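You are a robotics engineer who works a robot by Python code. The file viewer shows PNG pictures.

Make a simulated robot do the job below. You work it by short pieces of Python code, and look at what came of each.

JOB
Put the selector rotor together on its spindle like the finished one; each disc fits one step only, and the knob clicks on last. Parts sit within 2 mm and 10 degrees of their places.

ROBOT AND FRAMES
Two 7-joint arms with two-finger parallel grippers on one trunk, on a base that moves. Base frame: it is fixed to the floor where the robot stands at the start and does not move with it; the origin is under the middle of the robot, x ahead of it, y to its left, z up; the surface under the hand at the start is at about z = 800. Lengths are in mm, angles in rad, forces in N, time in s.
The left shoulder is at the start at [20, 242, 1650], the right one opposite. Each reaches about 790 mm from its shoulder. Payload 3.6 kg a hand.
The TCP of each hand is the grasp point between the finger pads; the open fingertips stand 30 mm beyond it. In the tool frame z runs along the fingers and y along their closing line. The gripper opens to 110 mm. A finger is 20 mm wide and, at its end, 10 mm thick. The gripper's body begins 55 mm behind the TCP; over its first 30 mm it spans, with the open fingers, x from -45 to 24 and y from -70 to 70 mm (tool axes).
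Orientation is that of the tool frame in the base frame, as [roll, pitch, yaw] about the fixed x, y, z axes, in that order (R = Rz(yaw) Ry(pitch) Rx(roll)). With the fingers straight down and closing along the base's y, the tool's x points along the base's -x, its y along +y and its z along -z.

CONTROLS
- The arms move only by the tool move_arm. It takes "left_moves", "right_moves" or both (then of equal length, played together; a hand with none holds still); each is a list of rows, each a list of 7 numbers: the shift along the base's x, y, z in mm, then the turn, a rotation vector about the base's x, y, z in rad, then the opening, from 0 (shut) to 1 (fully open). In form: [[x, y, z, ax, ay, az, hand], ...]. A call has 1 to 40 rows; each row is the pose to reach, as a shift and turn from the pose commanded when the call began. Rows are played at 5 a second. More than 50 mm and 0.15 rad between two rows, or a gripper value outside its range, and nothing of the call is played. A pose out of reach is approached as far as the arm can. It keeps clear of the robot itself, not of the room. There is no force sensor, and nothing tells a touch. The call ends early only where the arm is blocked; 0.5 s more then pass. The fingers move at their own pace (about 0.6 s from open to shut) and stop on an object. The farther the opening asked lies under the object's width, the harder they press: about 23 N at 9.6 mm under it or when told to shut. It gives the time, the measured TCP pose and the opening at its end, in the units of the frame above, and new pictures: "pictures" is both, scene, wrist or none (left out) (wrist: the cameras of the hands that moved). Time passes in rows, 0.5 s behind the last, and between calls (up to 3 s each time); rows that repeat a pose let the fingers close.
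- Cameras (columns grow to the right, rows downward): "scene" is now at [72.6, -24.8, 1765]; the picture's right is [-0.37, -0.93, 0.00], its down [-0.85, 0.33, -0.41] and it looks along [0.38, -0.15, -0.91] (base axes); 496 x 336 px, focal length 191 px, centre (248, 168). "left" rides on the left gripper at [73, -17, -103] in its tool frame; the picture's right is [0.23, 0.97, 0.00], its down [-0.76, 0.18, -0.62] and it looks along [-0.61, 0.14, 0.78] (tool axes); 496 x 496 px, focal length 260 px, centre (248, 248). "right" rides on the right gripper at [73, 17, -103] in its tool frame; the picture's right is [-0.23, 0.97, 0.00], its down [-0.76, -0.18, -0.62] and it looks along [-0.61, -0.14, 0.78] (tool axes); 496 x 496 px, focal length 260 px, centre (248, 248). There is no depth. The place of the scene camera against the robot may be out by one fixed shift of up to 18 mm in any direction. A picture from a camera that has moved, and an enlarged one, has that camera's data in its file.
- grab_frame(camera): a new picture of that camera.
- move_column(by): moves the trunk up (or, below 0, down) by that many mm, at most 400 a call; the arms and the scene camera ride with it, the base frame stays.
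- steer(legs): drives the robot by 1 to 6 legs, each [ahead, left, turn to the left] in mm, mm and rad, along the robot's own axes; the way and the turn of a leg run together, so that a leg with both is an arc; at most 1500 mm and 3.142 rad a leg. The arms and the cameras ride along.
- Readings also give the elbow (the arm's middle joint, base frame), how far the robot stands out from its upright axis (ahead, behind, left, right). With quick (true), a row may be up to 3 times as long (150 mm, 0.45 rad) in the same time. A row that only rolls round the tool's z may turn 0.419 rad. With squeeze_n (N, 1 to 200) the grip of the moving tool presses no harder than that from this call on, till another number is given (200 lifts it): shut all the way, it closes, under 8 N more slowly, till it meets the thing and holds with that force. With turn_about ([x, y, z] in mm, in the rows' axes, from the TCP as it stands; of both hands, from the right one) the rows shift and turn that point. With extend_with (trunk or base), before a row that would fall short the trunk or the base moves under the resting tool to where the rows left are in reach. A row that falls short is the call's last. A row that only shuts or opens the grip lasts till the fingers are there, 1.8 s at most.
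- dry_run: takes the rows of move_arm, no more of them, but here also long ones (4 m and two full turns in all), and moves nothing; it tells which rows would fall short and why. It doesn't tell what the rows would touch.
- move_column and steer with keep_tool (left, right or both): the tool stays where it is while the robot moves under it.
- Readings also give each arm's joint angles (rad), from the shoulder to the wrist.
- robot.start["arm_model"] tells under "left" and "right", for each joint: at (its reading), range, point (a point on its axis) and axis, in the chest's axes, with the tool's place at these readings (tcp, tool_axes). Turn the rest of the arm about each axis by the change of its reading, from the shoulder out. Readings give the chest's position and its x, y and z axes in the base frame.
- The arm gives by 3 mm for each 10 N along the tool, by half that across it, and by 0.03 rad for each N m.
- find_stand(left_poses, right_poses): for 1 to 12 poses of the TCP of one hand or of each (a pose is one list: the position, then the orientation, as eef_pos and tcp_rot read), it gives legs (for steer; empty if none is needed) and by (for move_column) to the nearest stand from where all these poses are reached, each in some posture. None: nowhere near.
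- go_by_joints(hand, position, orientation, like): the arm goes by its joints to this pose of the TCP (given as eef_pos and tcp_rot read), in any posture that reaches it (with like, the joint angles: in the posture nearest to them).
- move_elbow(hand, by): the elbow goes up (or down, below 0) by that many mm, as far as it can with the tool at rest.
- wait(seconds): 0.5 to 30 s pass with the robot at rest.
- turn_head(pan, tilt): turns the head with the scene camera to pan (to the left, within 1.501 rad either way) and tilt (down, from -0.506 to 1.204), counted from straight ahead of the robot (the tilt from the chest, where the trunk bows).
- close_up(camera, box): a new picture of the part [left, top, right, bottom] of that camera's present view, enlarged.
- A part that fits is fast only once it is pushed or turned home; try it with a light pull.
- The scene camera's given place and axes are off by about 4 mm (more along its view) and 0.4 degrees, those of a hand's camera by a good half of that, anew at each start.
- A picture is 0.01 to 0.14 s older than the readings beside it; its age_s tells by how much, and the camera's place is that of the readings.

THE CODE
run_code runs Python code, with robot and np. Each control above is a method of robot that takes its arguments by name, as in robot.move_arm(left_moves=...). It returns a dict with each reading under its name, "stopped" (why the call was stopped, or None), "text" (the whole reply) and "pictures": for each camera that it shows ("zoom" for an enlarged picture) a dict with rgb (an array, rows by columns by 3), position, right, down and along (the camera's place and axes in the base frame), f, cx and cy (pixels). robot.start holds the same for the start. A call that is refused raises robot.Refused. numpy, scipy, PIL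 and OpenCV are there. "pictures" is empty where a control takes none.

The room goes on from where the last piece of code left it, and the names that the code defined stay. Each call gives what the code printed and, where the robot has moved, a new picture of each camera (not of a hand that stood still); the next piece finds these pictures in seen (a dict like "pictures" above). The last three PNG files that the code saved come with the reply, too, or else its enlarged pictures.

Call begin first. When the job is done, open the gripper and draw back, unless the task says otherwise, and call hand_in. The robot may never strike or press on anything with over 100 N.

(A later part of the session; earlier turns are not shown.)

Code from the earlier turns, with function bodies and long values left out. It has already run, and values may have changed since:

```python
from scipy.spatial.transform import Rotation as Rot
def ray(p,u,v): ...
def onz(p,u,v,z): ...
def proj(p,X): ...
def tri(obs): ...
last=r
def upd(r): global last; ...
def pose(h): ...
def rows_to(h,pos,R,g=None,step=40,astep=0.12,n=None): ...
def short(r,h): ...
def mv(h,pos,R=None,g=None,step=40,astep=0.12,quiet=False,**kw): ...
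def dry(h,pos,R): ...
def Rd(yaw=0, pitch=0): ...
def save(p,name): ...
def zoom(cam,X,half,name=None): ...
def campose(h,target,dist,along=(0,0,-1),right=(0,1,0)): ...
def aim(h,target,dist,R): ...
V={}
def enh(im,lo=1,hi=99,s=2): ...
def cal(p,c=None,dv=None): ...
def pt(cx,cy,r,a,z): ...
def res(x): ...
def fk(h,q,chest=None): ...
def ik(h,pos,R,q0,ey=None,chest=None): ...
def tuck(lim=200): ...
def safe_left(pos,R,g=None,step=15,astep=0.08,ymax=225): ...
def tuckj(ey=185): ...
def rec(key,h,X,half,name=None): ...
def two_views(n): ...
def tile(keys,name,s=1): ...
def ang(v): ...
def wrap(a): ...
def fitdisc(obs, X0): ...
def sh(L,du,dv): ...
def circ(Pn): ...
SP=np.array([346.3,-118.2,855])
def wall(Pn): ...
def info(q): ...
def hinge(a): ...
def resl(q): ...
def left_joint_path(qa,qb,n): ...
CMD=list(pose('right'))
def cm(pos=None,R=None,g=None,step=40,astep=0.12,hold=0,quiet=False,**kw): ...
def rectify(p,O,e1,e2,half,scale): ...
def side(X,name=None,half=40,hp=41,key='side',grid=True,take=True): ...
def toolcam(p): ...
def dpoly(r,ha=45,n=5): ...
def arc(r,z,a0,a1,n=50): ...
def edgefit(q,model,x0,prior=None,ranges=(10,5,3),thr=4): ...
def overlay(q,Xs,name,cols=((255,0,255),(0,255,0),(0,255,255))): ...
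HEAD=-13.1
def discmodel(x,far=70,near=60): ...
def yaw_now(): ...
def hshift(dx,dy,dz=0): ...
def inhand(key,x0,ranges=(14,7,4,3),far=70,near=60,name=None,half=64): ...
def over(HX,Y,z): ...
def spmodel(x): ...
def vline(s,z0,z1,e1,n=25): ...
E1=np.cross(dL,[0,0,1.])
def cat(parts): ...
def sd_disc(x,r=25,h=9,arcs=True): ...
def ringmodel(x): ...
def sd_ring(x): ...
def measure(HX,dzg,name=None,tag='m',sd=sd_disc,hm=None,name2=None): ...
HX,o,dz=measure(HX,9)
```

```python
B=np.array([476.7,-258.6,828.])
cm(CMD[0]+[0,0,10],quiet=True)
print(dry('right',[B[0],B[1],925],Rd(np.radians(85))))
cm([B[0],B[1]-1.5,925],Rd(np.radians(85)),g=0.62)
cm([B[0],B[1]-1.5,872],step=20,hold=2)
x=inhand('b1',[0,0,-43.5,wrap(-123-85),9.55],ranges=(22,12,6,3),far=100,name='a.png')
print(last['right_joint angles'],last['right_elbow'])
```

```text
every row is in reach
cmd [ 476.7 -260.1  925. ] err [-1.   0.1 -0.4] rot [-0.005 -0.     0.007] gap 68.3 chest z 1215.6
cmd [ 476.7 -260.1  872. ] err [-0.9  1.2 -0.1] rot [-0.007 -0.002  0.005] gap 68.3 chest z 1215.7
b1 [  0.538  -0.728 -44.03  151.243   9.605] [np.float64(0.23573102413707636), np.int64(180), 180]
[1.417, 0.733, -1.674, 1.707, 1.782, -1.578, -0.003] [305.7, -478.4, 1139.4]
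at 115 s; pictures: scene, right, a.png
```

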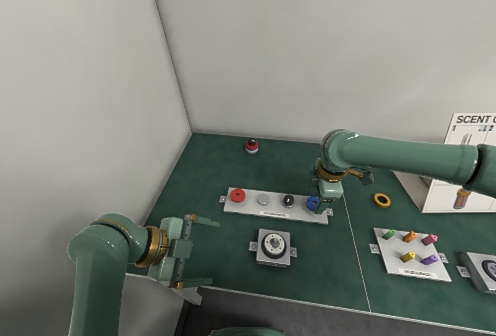

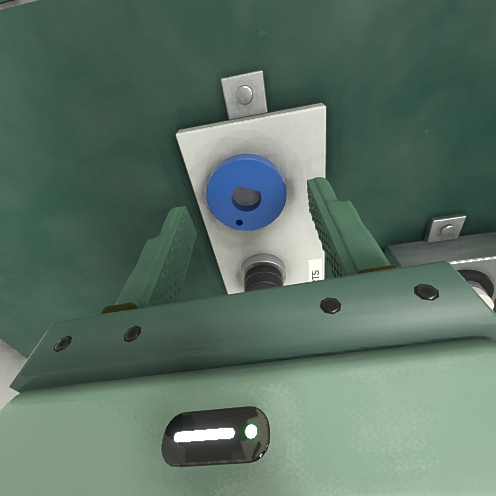

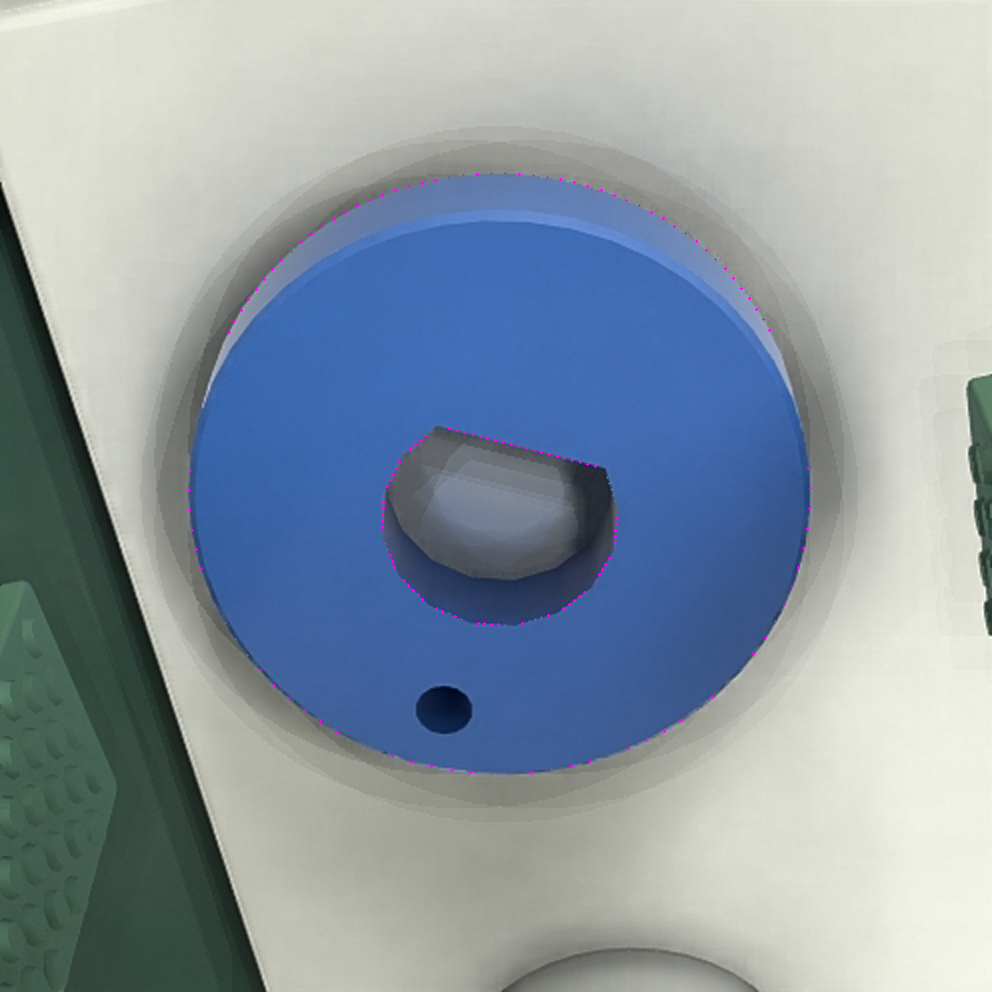

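```python
def approach(x,tag,tgt=(-0.3,0.33,-23.3),fit=None):
    fit=fit or inhand
    d=x[:3]-tgt
    cm(hshift(d[0],d[1],d[2]+3),step=8,hold=2)
    x=fit(tag+'a',np.r_[tgt[0],tgt[1],tgt[2]-3,x[3:]])
    for i in range(3):
        d=x[:3]-tgt
        if np.abs(d[:2]).max()<0.6 and abs(d[2])<0.45: break
        cm(hshift(*d),step=2,hold=2);x=fit(tag+'b',np.r_[tgt,x[3:]])
    return x
cm(R=Rot.from_rotvec([0.006,0.001,0])*CMD[1],hold=1)
x=inhand('b1',x,far=100)
x=approach(x,'b2')
overlay(toolcam(V['b2b']),[discmodel(x)[0]],'a.png')
```

```text
cmd [ 476.7 -260.1  872. ] err [-0.7  1.4  0.6] rot [-0.001  0.     0.004] gap 68.3 chest z 1215.6
b1 [  0.478  -0.52  -44.724 151.462   9.575] [np.float64(0.24231577400866308), np.int64(180), 180]
cmd [ 477.6 -259.3  853.6] err [-0.2  3.5 -1.6] rot [-0.001  0.     0.004] gap 68.3 chest z 1215.6
b2a [ -0.777   0.449 -25.747 151.482   9.595] [np.float64(0.25724194096590236), np.int64(180), 180]
cmd [ 477.4 -259.7  851.1] err [-0.8  1.4  0.1] rot [-0.003  0.     0.004] gap 68.3 chest z 1215.6
b2b [ -0.573   0.093 -23.751 151.272   9.601] [np.float64(0.2554196535107699), np.int64(180), 180]
cmd [ 477.6 -260.   850.7] err [-1.6  1.1  1.1] rot [-0.003  0.     0.004] gap 68.3 chest z 1215.6
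b2b [  0.414   0.529 -23.236 151.262   9.589] [np.float64(0.2501631398509939), np.int64(180), 180]
cmd [ 477.5 -259.3  850.7] err [-0.7  2.1  0.1] rot [-0.003  0.     0.004] gap 68.3 chest z 1215.6
b2b [ -0.562   0.796 -23.782 151.58    9.601] [np.float64(0.250160327419341), np.int64(180), 180]
at 119 s; pictures: scene, right, a.png
```

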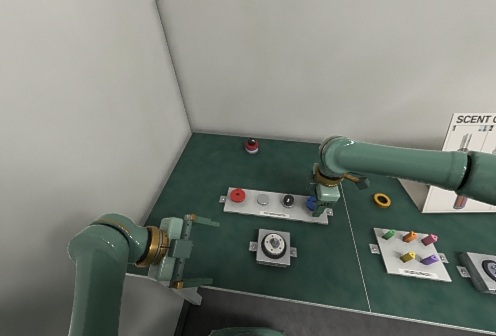

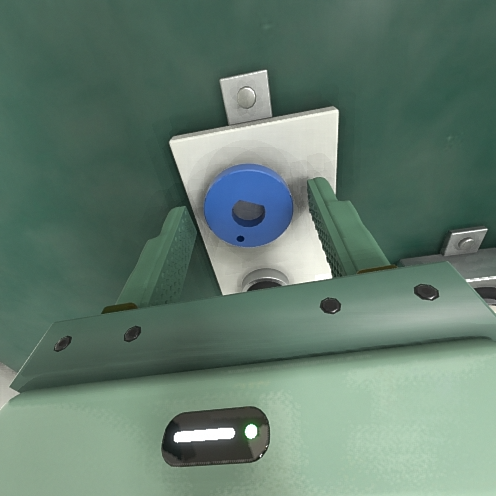

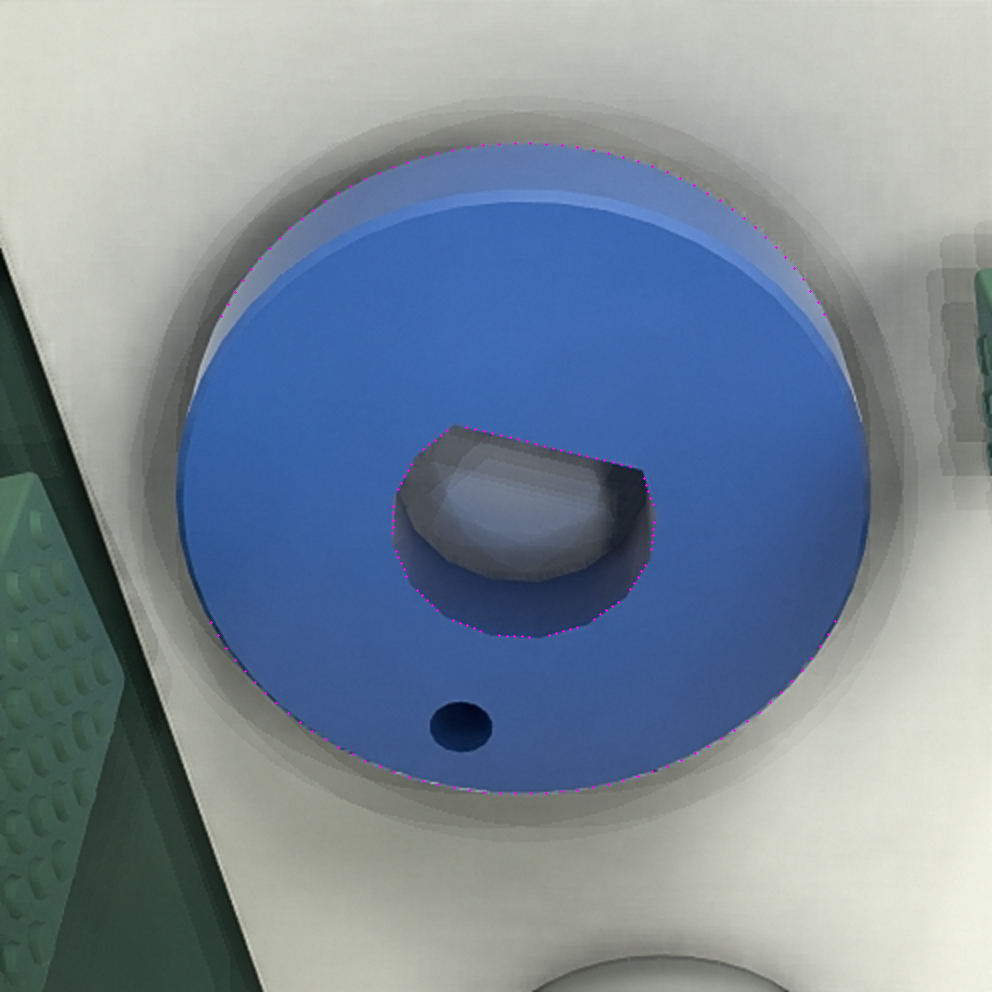

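```python
cm(g=0.5,hold=1,quiet=True)
cm(g=0.0,hold=4)
cm(CMD[0]+[0,0,20],step=7,hold=1)
HX=inhand('b3',np.r_[-0.5,0.33,-23.3,x[3:]])
assert 45<last['right_finger_gap']<51
cm(CMD[0]+[0,0,70],quiet=True)
Y=np.radians(-17.0-HX[3]);print(np.degrees(Y),dry('right',over(HX,Y,940),Rd(Y)))
cm(over(HX,Y,940)+[0.5,-2,0],Rd(Y),step=20,hold=2)
HX=inhand('b4',HX)
z=rec('s2','right',[346.3,-118.2,846],56,'a.png')
print(last['right_joint angles'],last['right_elbow'])
```

```text
cmd [ 477.5 -259.3  850.7] err [-0.1  1.8 -0. ] rot [-0.003  0.001  0.003] gap 48.7 chest z 1215.6
cmd [ 477.5 -259.3  870.7] err [-0.5  0.6 -0.6] rot [-0.003  0.001  0.004] gap 48.7 chest z 1215.6
b3 [ -0.73    0.241 -23.032 151.375   9.598] [np.float64(0.23922969823957524), np.int64(178), 180]
-168.37502665598336 every row is in reach
cmd [ 346.  -120.1  940. ] err [-0.8  2.7  0.4] rot [0.002 0.    0.001] gap 48.7 chest z 1215.6
b4 [ -0.659   0.271 -23.133 151.364   9.606] [np.float64(0.24047669923755963), np.int64(178), 180]
[1.447, 0.473, -1.607, 2.136, 1.913, -1.899, -1.066] [346.0, -407.5, 1139.1]
at 127 s; pictures: scene, right, a.png
```

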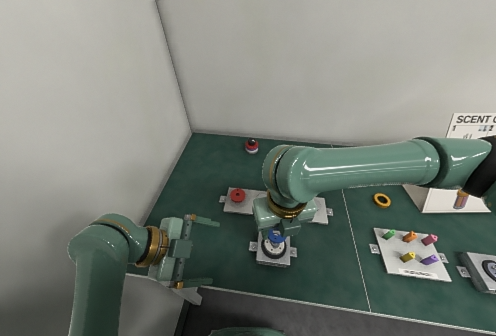

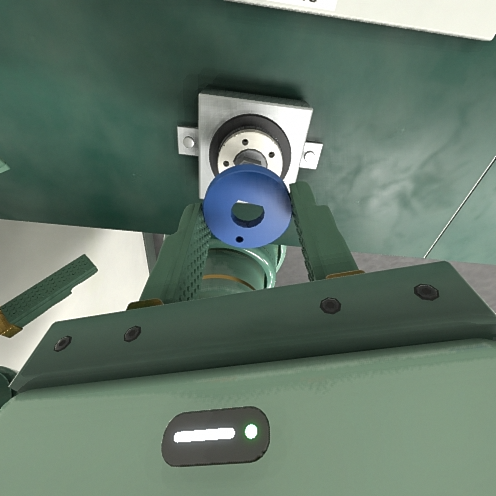

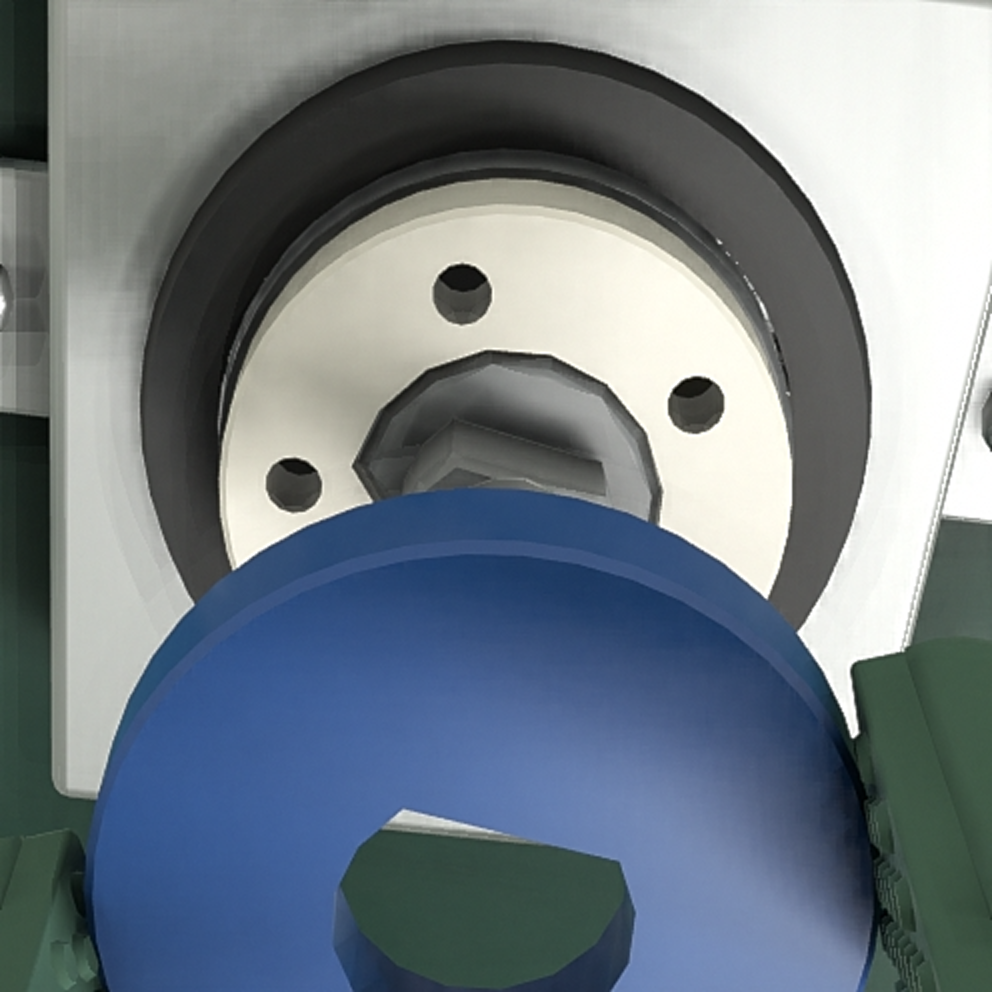

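```python
q=toolcam(V['s2']);xs,*e=edgefit(q,ringmodel,[-0.5,0.3,-103],ranges=(14,8,4,2));print(xs,e)
a=onz(q,457/2,420/2,xs[2]+8.8);b=onz(q,601/2,462/2,xs[2]+8.8);print('flat',ang(b-a)+90,np.linalg.norm(b-a),a-xs,b-xs,'disc',HX[3])
d=xs-HX[:3]
cm(hshift(d[0],d[1],-31),step=10,hold=2)
HX,o,dz=measure(HX,49,'a.png',name2='b.png')
```

```text
[   0.187    2.202 -102.758] [np.float64(0.24412215761577416), np.int64(90), 90]
flat 150.52568444124913 12.88680096172726 [-8.846 -2.339  8.8  ] [-2.505  8.88   8.8  ] disc 151.36442393211283
cmd [ 345.6 -122.2  909. ] err [-1.1  2.7 -0.1] rot [ 0.002 -0.001  0.007] gap 48.7 chest z 1216.3
hand: part [ -0.678   0.246 -23.079 151.906   9.607] [  0.26 176.   180.  ] offset [-1.268 -0.057 49.053] s 1.26 [ 0.23 52.   90.  ]
side: ring [ -0.081 837.145] [  0.53 123.   130.  ] | s 0.73 top above flange 49.9
offset xy [-0.726 -0.071]
at 128 s; pictures: scene, right, b.png, a.png
```

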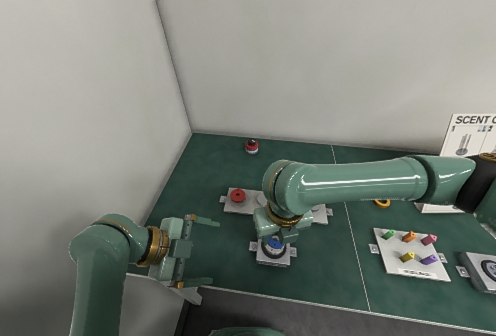

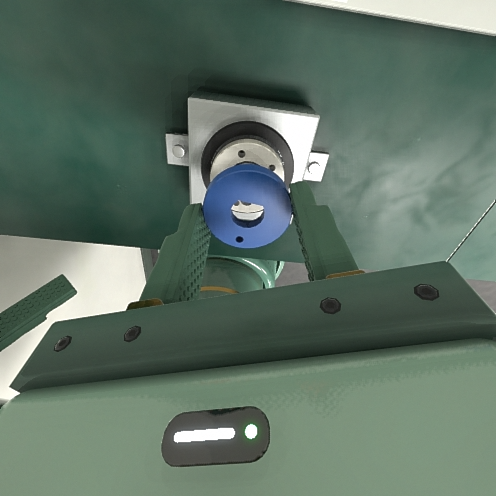

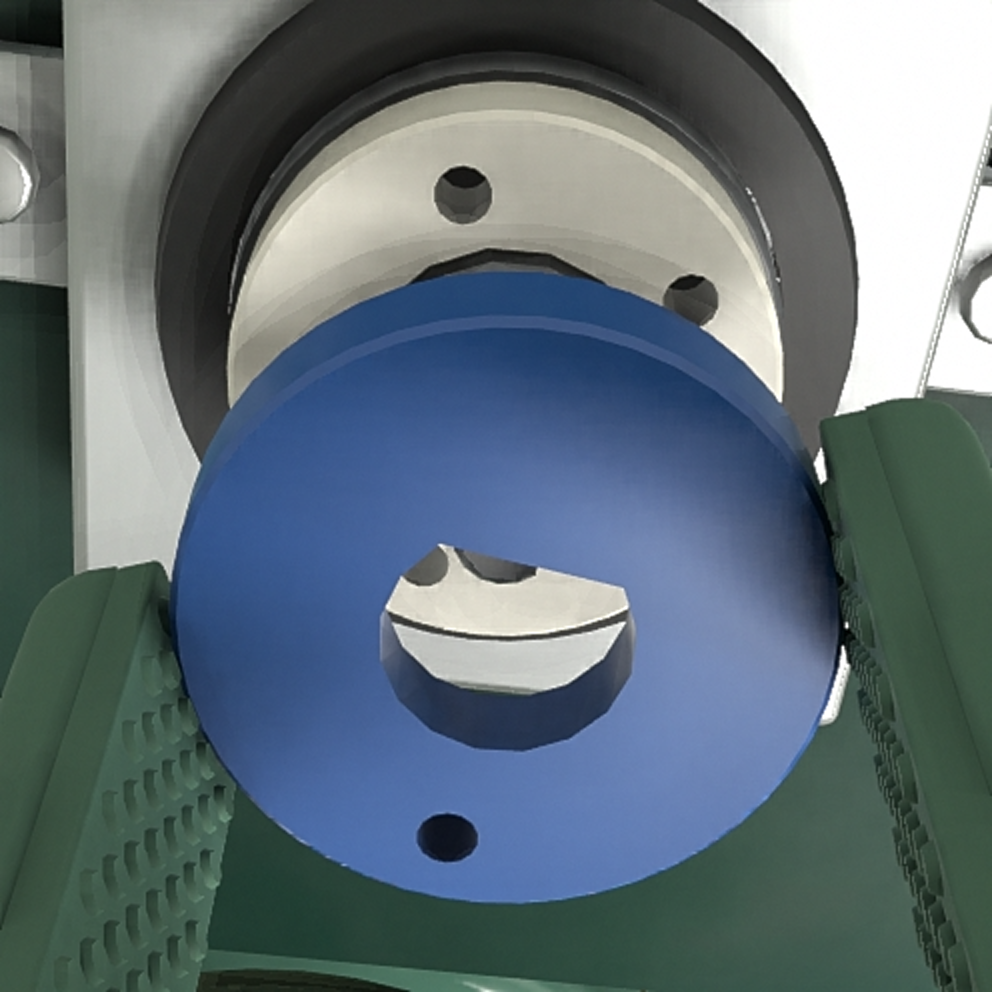

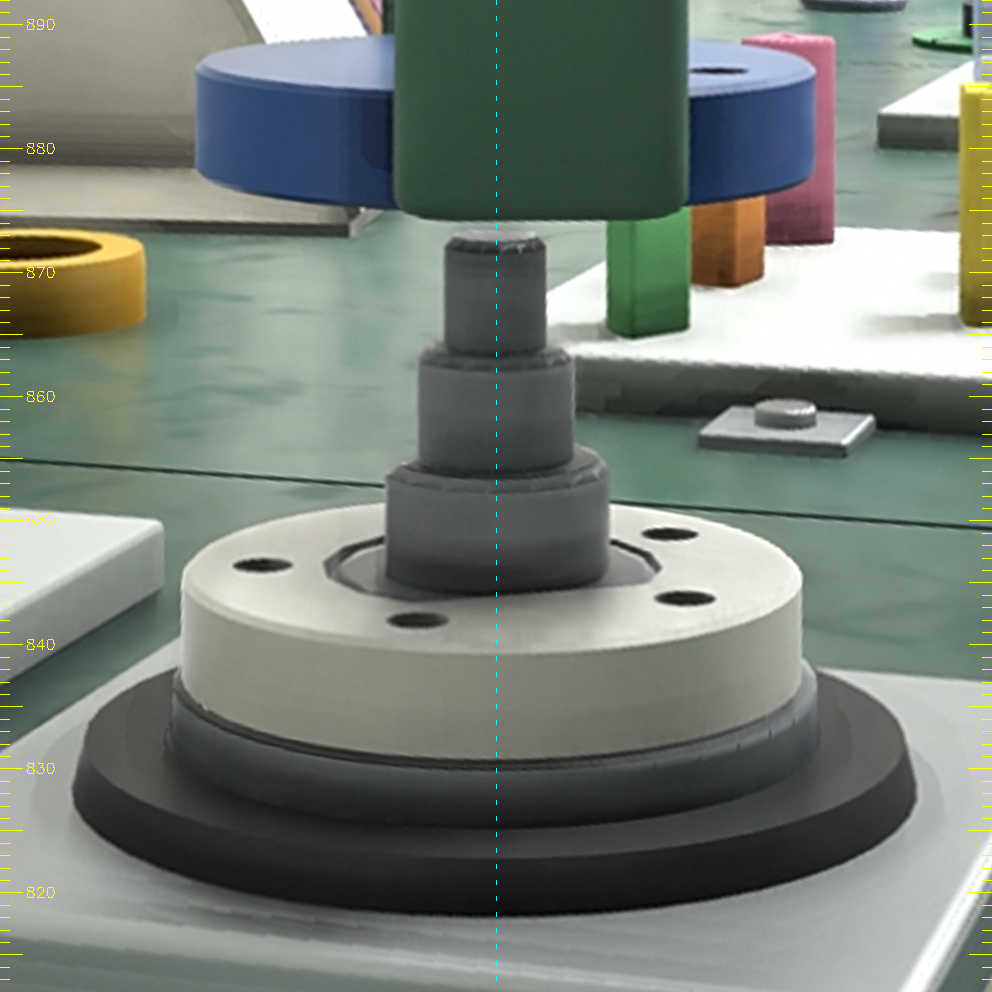

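```python
HX[3]=151.4
cm(CMD[0]+[0.8,0.05,-11.5],Rot.from_euler('z',-0.9,degrees=True)*CMD[1],step=3,hold=2)
HX,o,dz=measure(HX,37.7)
for i in range(2):
    if np.abs(o).max()>0.4:
        cm(CMD[0]+np.r_[-o*0.8,0],hold=2);HX,o,dz=measure(HX,dz-0.8)
cm(CMD[0]+np.r_[-o*0.7,29.7-dz],step=2,hold=2)
HX,o,dz=measure(HX,29,'a.png',name2='b.png')
```

```text
cmd [ 346.4 -122.1  897.5] err [-0.3  2.5  0.8] rot [0.003 0.    0.006] gap 48.7 chest z 1216.3
hand: part [ -0.693   0.249 -23.055 151.541   9.596] [  0.23 177.   180.  ] offset [ 0.052 -0.924 36.57 ] s 0.1 [ 0.21 54.   90.  ]
side: ring [ -0.035 837.189] [  0.45 111.   130.  ] | s -0.21 top above flange 37.86
offset xy [ 0.37  -0.937]
cmd [ 346.1 -121.4  897.5] err [ 0.3  1.4 -0.1] rot [0.003 0.    0.007] gap 48.7 chest z 1216.3
hand: part [ -0.668   0.238 -23.067 151.763   9.598] [  0.23 179.   180.  ] offset [-0.207 -0.051 36.799] s 0.21 [ 0.22 48.   90.  ]
side: ring [ -0.037 837.181] [  0.5 112.  130. ] | s -0.22 top above flange 37.93
offset xy [ 0.229 -0.069]
cmd [ 345.9 -121.3  889.3] err [0.4 1.4 0.9] rot [0.001 0.    0.006] gap 48.7 chest z 1216.3
hand: part [ -0.716   0.272 -22.998 151.729   9.581] [  0.23 179.   180.  ] offset [-0.95  -0.303 28.578] s 0.99 [ 0.24 51.   90.  ]
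side: ring [  0.044 837.206] [  0.6 123.  130. ] | s 0.72 top above flange 29.64
offset xy [-0.674 -0.315]
at 132 s; pictures: scene, right, b.png, a.png
```

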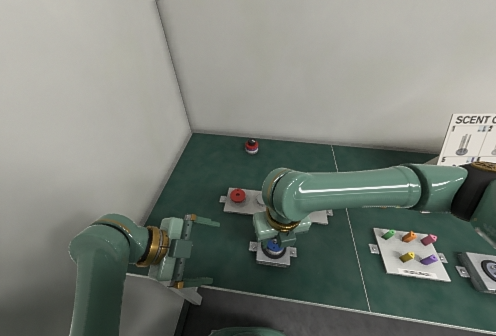

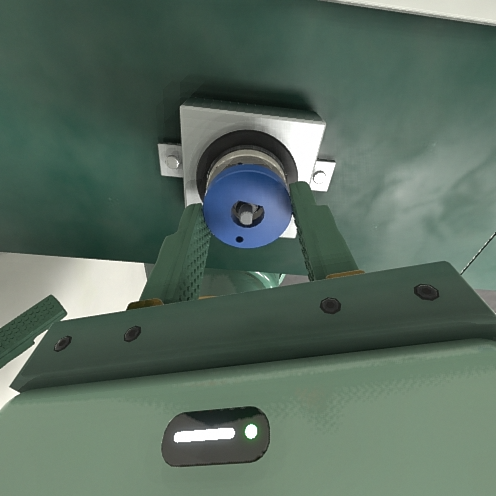

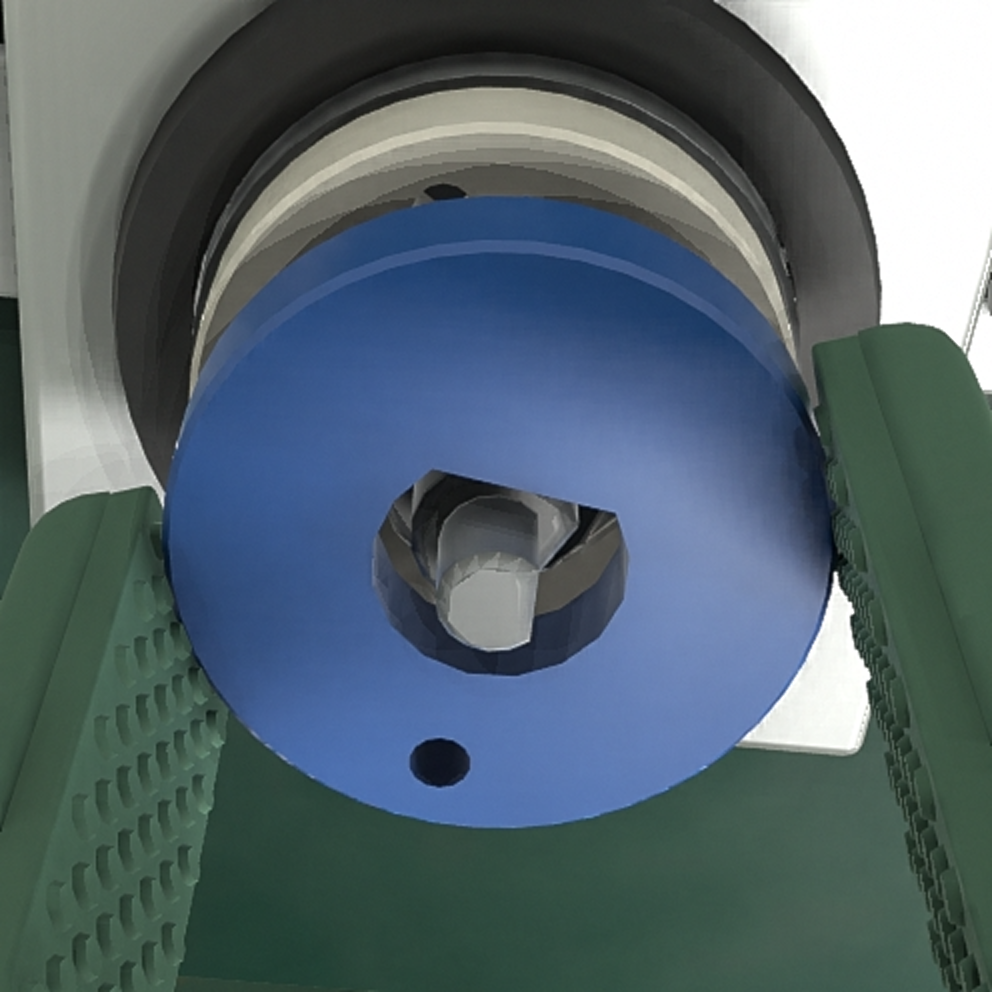

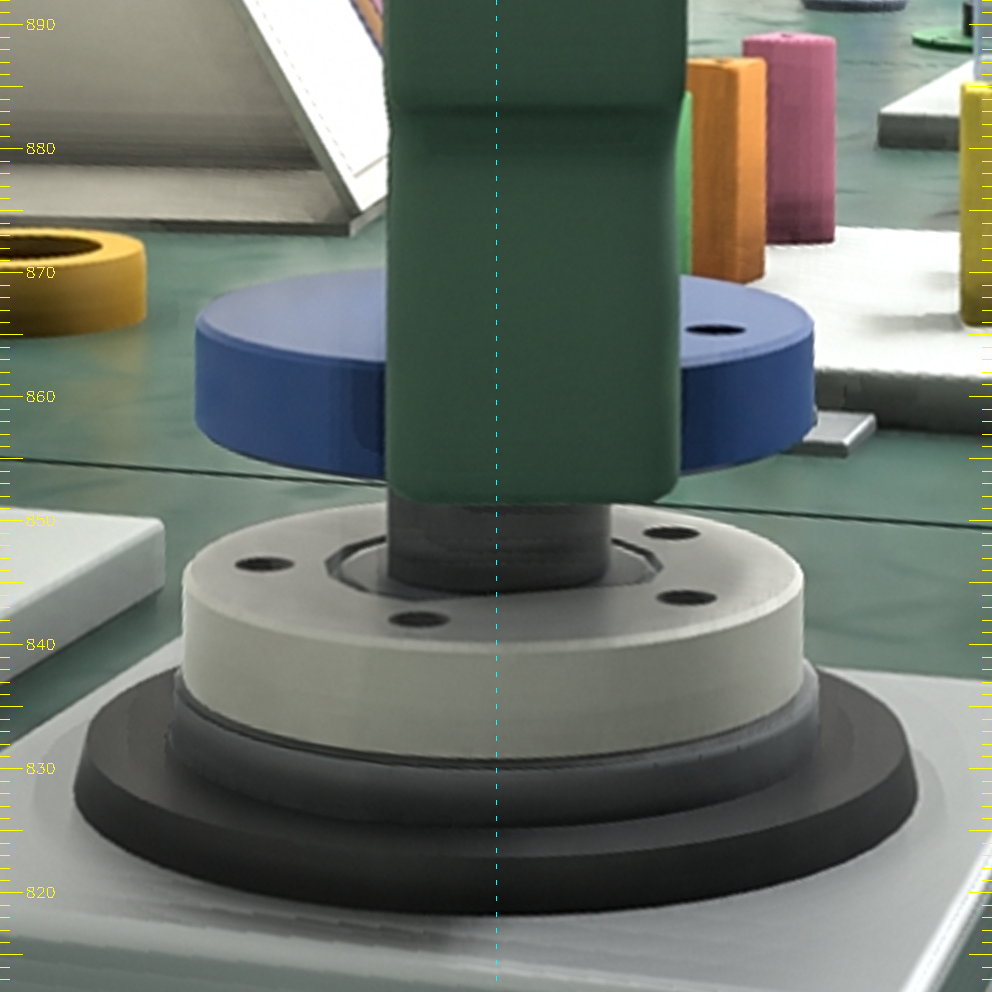

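```python
def measure(HX,dzg,name=None,tag='m',sd=sd_disc,hm=None,name2=None):
    hm=hm or discmodel
    Rh=CMD[1]*Rd(0).inv()
    rec(tag+'R','right',np.r_[SP[:2],837+dzg/2]+Rh.apply([-9,2,0]),72,name2);q=toolcam(V[tag+'R'])
    xh,*e3=edgefit(q,hm,HX,ranges=(5,3,2))
    xs,*e4=edgefit(q,ringmodel,[xh[0],xh[1],xh[2]-dzg],ranges=(12,6,3,2))
    off=Rh.apply(xh[:3]-xs)
    side([SP[0],SP[1],856],name,key=tag+'L');qL_=V[tag+'L']
    xr,*e1_=edgefit(qL_,sd_ring,[0,837],ranges=(8,4,2));xd,*e2_=edgefit(qL_,sd,[off@E1,xr[1]+off[2]+0.8],ranges=(6,3,2))
    ds,dz=xd-xr
    print('hand: part',xh,np.round(e3,2),'offset',off,'s',round(off@E1,2),np.round(e4,2))
    print('side: ring',xr,np.round(e2_,2),'| s',round(ds,2),'top above flange',round(dz,2))
    lat=Rh.apply([np.sin(np.radians(-HEAD)),np.cos(np.radians(-HEAD)),0])
    o=np.linalg.solve([E1[:2],lat[:2]],[ds,off@lat]);print('offset xy',o)
    return xh,o,dz
cm(CMD[0]+[0.55,0.25,-0.8],hold=2)
HX,o,dz=measure(HX,28)
if np.abs(o).max()<0.7:
    cm(CMD[0]+np.r_[-o*0.6,-5],step=1.3,hold=2)
    HX,o,dz=measure(HX,23,'a.png',name2='b.png')
```

```text
cmd [ 346.5 -121.1  888.5] err [-1.6  2.   0.2] rot [0.003 0.    0.007] gap 48.7 chest z 1216.3
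hand: part [ -0.731   0.271 -23.009 151.567   9.583] [  0.25 176.   180.  ] offset [-0.638 -0.304 27.847] s 0.68 [ 0.23 90.   90.  ]
side: ring [ -0.057 837.19 ] [  0.54 126.   130.  ] | s 0.41 top above flange 28.92
offset xy [-0.362 -0.315]
cmd [ 346.7 -120.9  883.5] err [-0.8  0.4  1. ] rot [0.003 0.    0.007] gap 48.7 chest z 1216.3
hand: part [ -0.728   0.271 -22.989 151.788   9.577] [  0.25 170.   180.  ] offset [-0.409 -0.191 23.757] s 0.43 [ 0.24 90.   90.  ]
side: ring [ -0.05  837.218] [  0.49 125.   130.  ] | s 0.24 top above flange 24.79
offset xy [-0.207 -0.2  ]
at 134 s; pictures: scene, right, b.png, a.png
```

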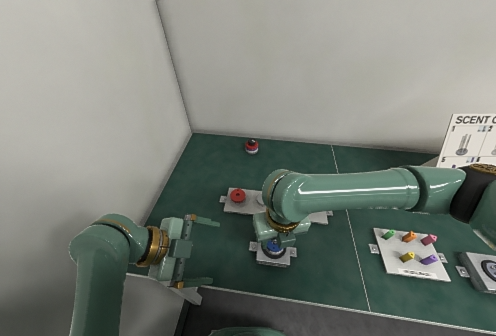

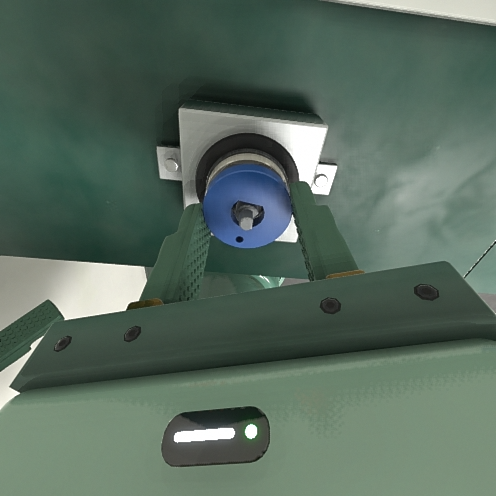

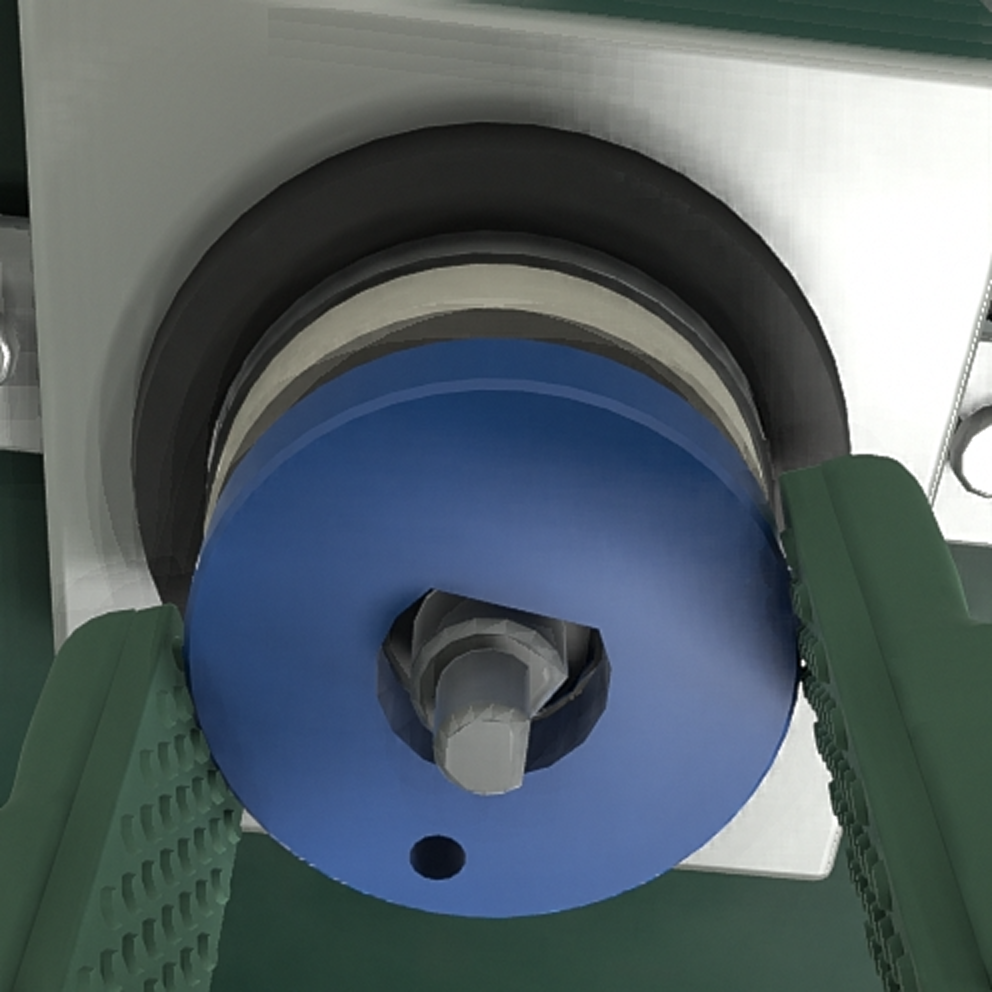

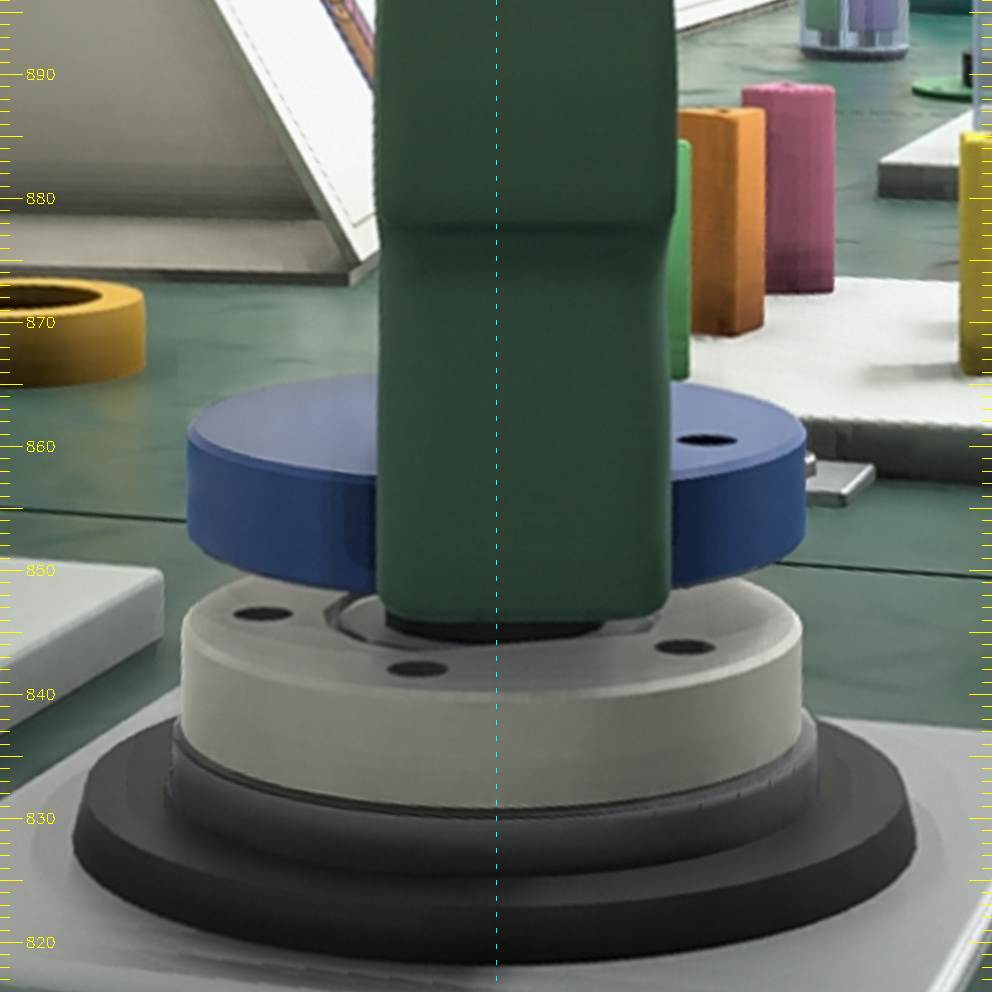

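```python
cm(CMD[0]+[0.1,0.1,-7],step=1.4,hold=2)
HX,o,dz=measure(HX,17.5)
cm(CMD[0]+[0,0,-2],step=1,hold=2)
HX,o,dz=measure(HX,17.3)
if dz<18.9:
    cm(CMD[0]+[0,0,2],hold=1)
    cm(g=0.6,hold=2)
    cm(CMD[0]+[0,0,50],step=15)
side([SP[0],SP[1],852],'a.png')
z=rec('after_b','right',[SP[0],SP[1],855],50,'b.png')
```

```text
cmd [ 346.8 -120.8  876.5] err [-2.   2.   1.6] rot [0.    0.001 0.006] gap 48.7 chest z 1216.4
hand: part [ -0.724   0.294 -22.988 151.689   9.573] [  0.24 174.   180.  ] offset [-0.048 -0.001 17.071] s 0.05 [ 0.25 90.   90.  ]
side: ring [ -0.288 837.165] [  0.51 123.   130.  ] | s -0.34 top above flange 18.24
offset xy [ 0.35  -0.018]
cmd [ 346.8 -120.8  874.5] err [-2.   2.1  3.5] rot [0.    0.001 0.006] gap 48.7 chest z 1216.6
hand: part [ -0.709   0.295 -23.009 151.641   9.563] [  0.25 175.   180.  ] offset [-0.064  0.006 16.97 ] s 0.06 [ 0.03 90.   90.  ]
side: ring [ -0.53  837.121] [  0.61 127.   130.  ] | s -0.31 top above flange 18.19
offset xy [ 0.313 -0.009]
cmd [ 346.8 -120.8  876.5] err [-2.   2.1  1.6] rot [0.    0.001 0.006] gap 48.7 chest z 1216.4
cmd [ 346.8 -120.8  876.5] err [ 0.2  1.  -1.4] rot [0.    0.001 0.006] gap 65.9 chest z 1217.5
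cmd [ 346.8 -120.8  926.5] err [-1.1  0.7 -0.1] rot [0.    0.001 0.006] gap 65.9 chest z 1217.5
at 139 s; pictures: scene, right, a.png, b.png
```

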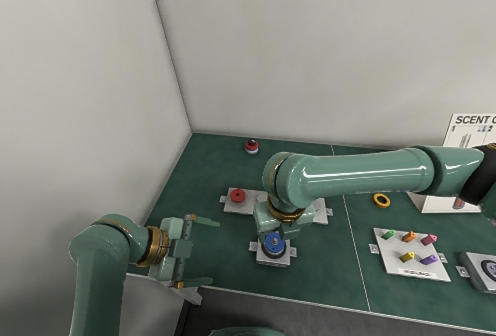

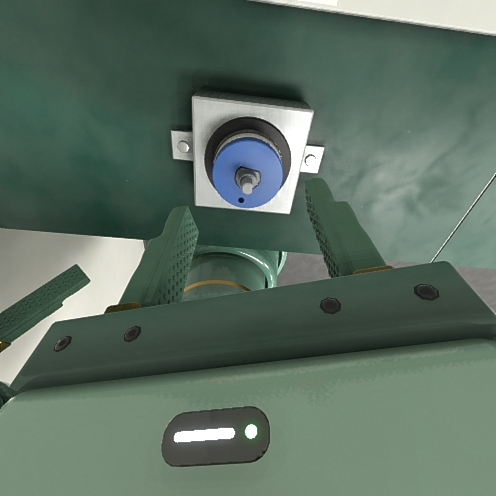

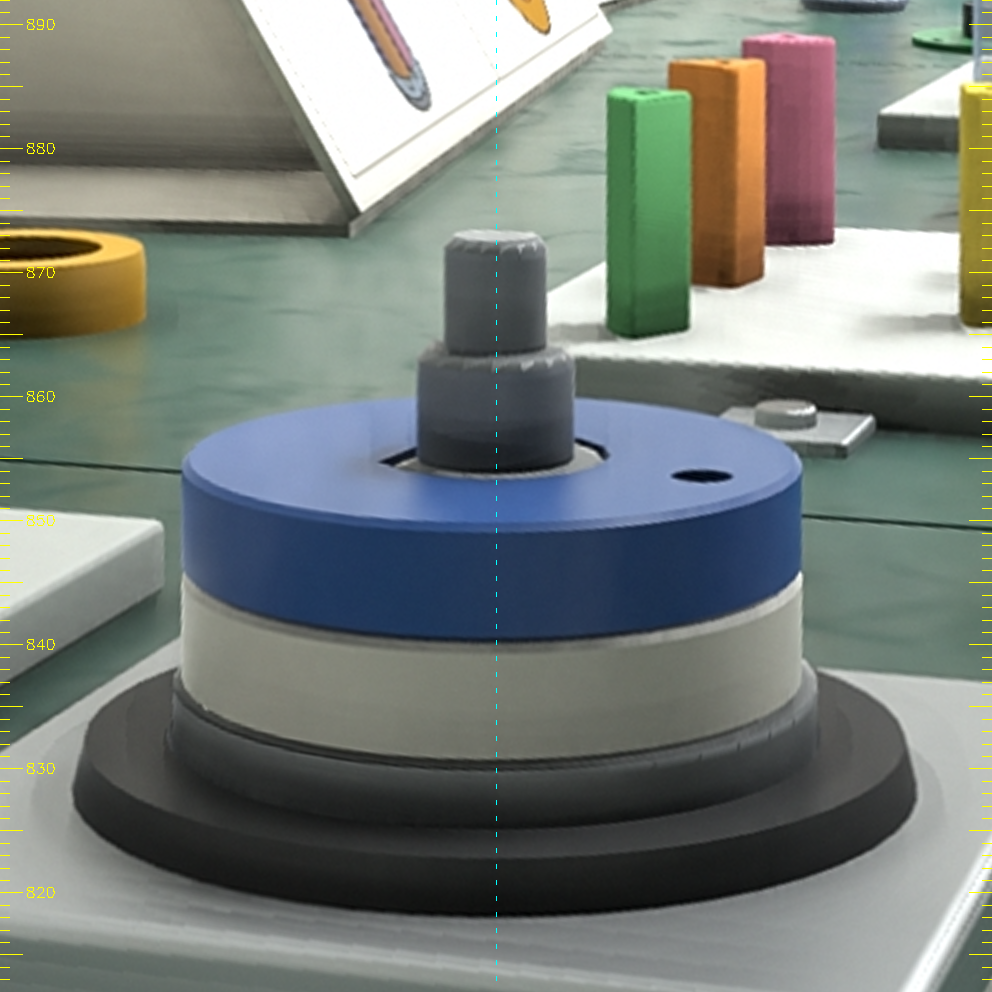

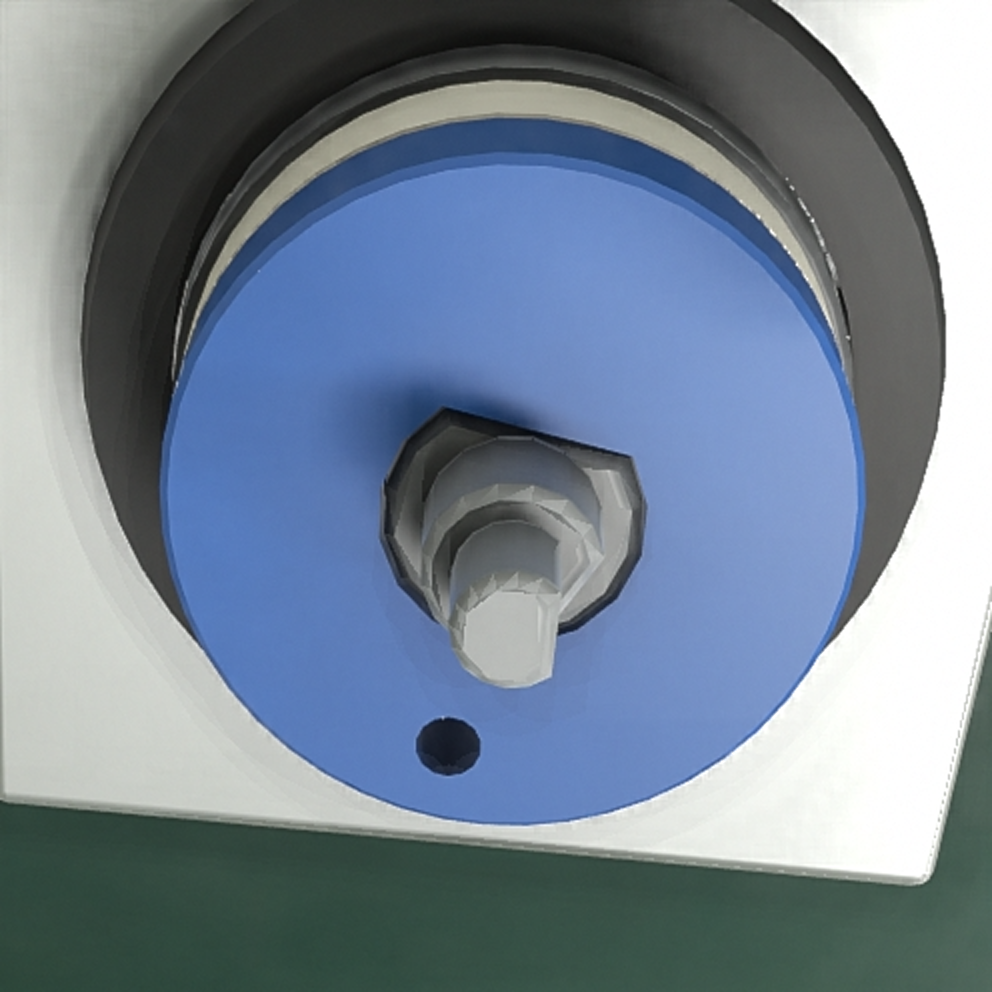

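```python
print([round(ang(onz(cal(V['red_t']),u-496,v,830.8)-[507.5,-18,0])) for u,v in [(717,42),(940,150),(893,398),(676,450),(560,252)]])
RD=np.array([507.5,-18.5,828.])
cm(CMD[0]+[0,0,10],quiet=True)
print(dry('right',[RD[0],RD[1],925],Rd(np.radians(140))))
cm([450,-110,935],Rd(np.radians(150)),g=0.62,quiet=True)
cm([RD[0],RD[1]-1.5,920],Rd(np.radians(140)))
print(dry('right',[RD[0],RD[1],848],Rd(np.radians(140))))
cm([RD[0],RD[1]-1.5,872],step=20,hold=2)
x=inhand('r1',[0,0,-44,wrap(179.7-140),6.65],ranges=(22,12,6,3),far=100,name='a.png')
print(last['right_joint angles'],last['right_elbow'])
```

```text
[-180, 108, 37, -35, -108]
every row is in reach
cmd [507.5 -20.  920. ] err [0.  1.4 2.8] rot [-0.006  0.002  0.008] gap 68.0 chest z 1215.5
every row is in reach
cmd [507.5 -20.  872. ] err [0.3 1.4 0.7] rot [-0.004 -0.001  0.008] gap 68.0 chest z 1215.5
r1 [  0.016  -0.294 -44.98   40.112   6.692] [np.float64(0.2207860172295255), np.int64(174), 180]
[1.368, 0.0, -1.574, 1.103, 1.801, -1.712, -0.805] [356.4, -261.7, 1112.3]
at 143 s; pictures: scene, right, a.png
```

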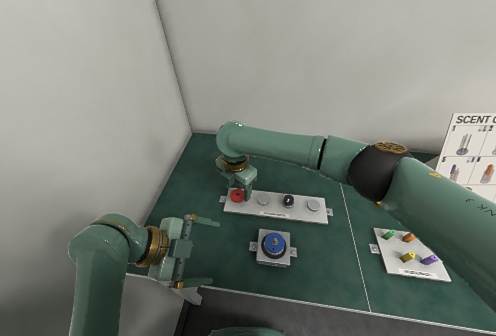

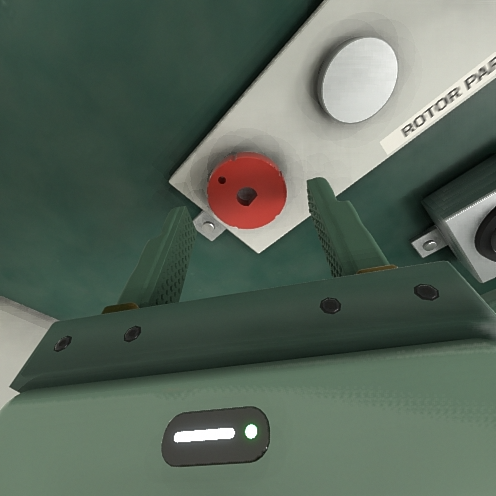

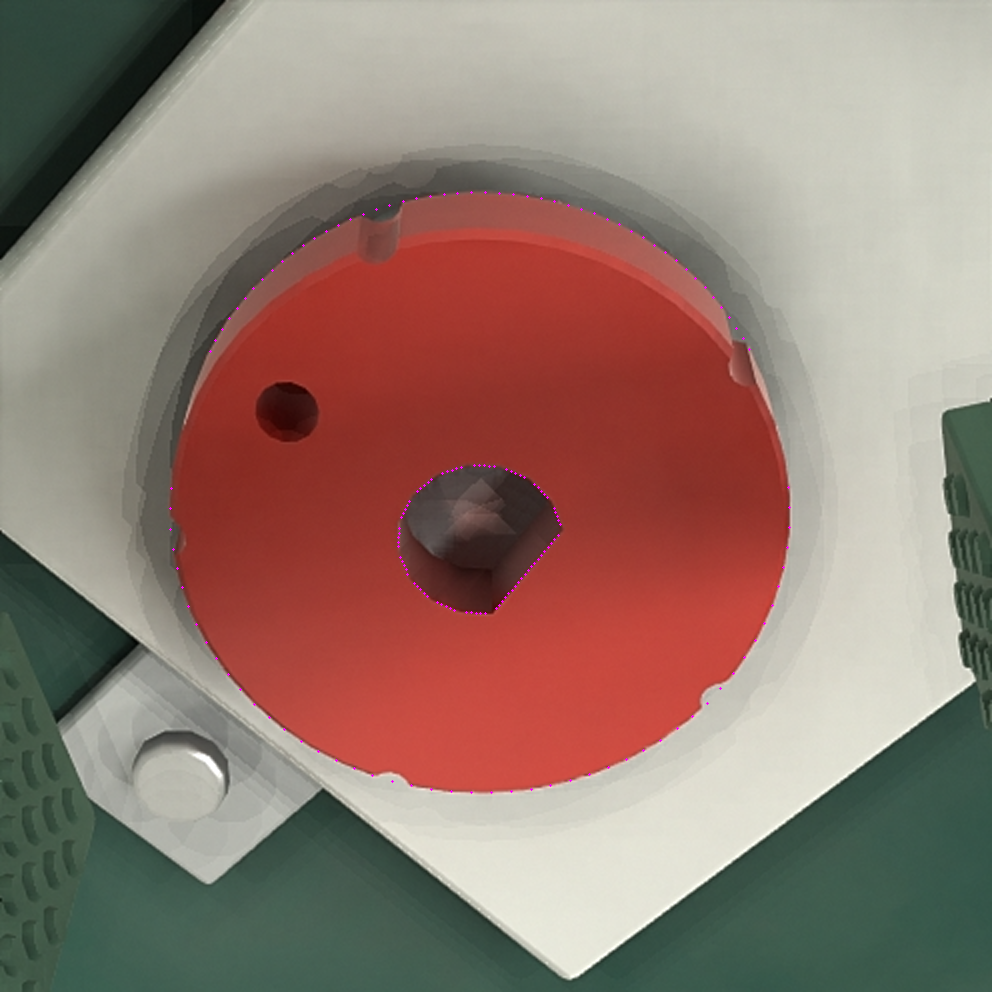

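```python
cm(R=Rot.from_rotvec([0.004,0.0,0])*CMD[1],hold=1,quiet=True)
x=approach(x,'r2')
assert np.abs(x[:3]-[-0.3,0.33,-23.3]).max()<1.3
cm(g=0.5,hold=1,quiet=True)
cm(g=0.0,hold=4)
cm(CMD[0]+[0,0,20],step=7,hold=1)
HX=inhand('r3',np.r_[-0.5,0.33,-23.3,x[3:]],name='a.png')
```

```text
cmd [507.7 -19.2 853.3] err [-2.4  1.8  0.2] rot [ 0.002 -0.001  0.009] gap 68.0 chest z 1215.5
r2a [ -2.194  -0.317 -25.628  40.132   6.69 ] [np.float64(0.25167467536730265), np.int64(175), 180]
cmd [509.5 -20.  851. ] err [-0.6  3.4  1.5] rot [ 0.002 -0.001  0.009] gap 68.0 chest z 1215.5
r2b [  0.377   0.879 -23.884  40.249   6.694] [np.float64(0.2584000471424102), np.int64(175), 180]
cmd [508.7 -19.9 850.4] err [-1.2  0.4  1. ] rot [ 0.002 -0.001  0.007] gap 68.0 chest z 1215.5
r2b [  0.599  -0.367 -23.371  40.214   6.695] [np.float64(0.25279429779285345), np.int64(175), 180]
cmd [508.4 -18.8 850.3] err [-0.2  0.9 -0.2] rot [ 0.002 -0.001  0.009] gap 68.0 chest z 1215.5
r2b [  0.037   0.724 -22.82   40.095   6.699] [np.float64(0.25974292450211234), np.int64(174), 180]
cmd [508.4 -18.8 850.3] err [-0.6  1.4  0.3] rot [0.001 0.001 0.009] gap 48.9 chest z 1215.5
cmd [508.4 -18.8 870.3] err [-0.5  1.7  0.3] rot [ 0.001 -0.     0.007] gap 48.9 chest z 1215.5
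r3 [ -0.278   0.223 -22.786  39.895   6.73 ] [np.float64(0.24969695821167362), np.int64(174), 180]
at 151 s; pictures: scene, right, a.png
```

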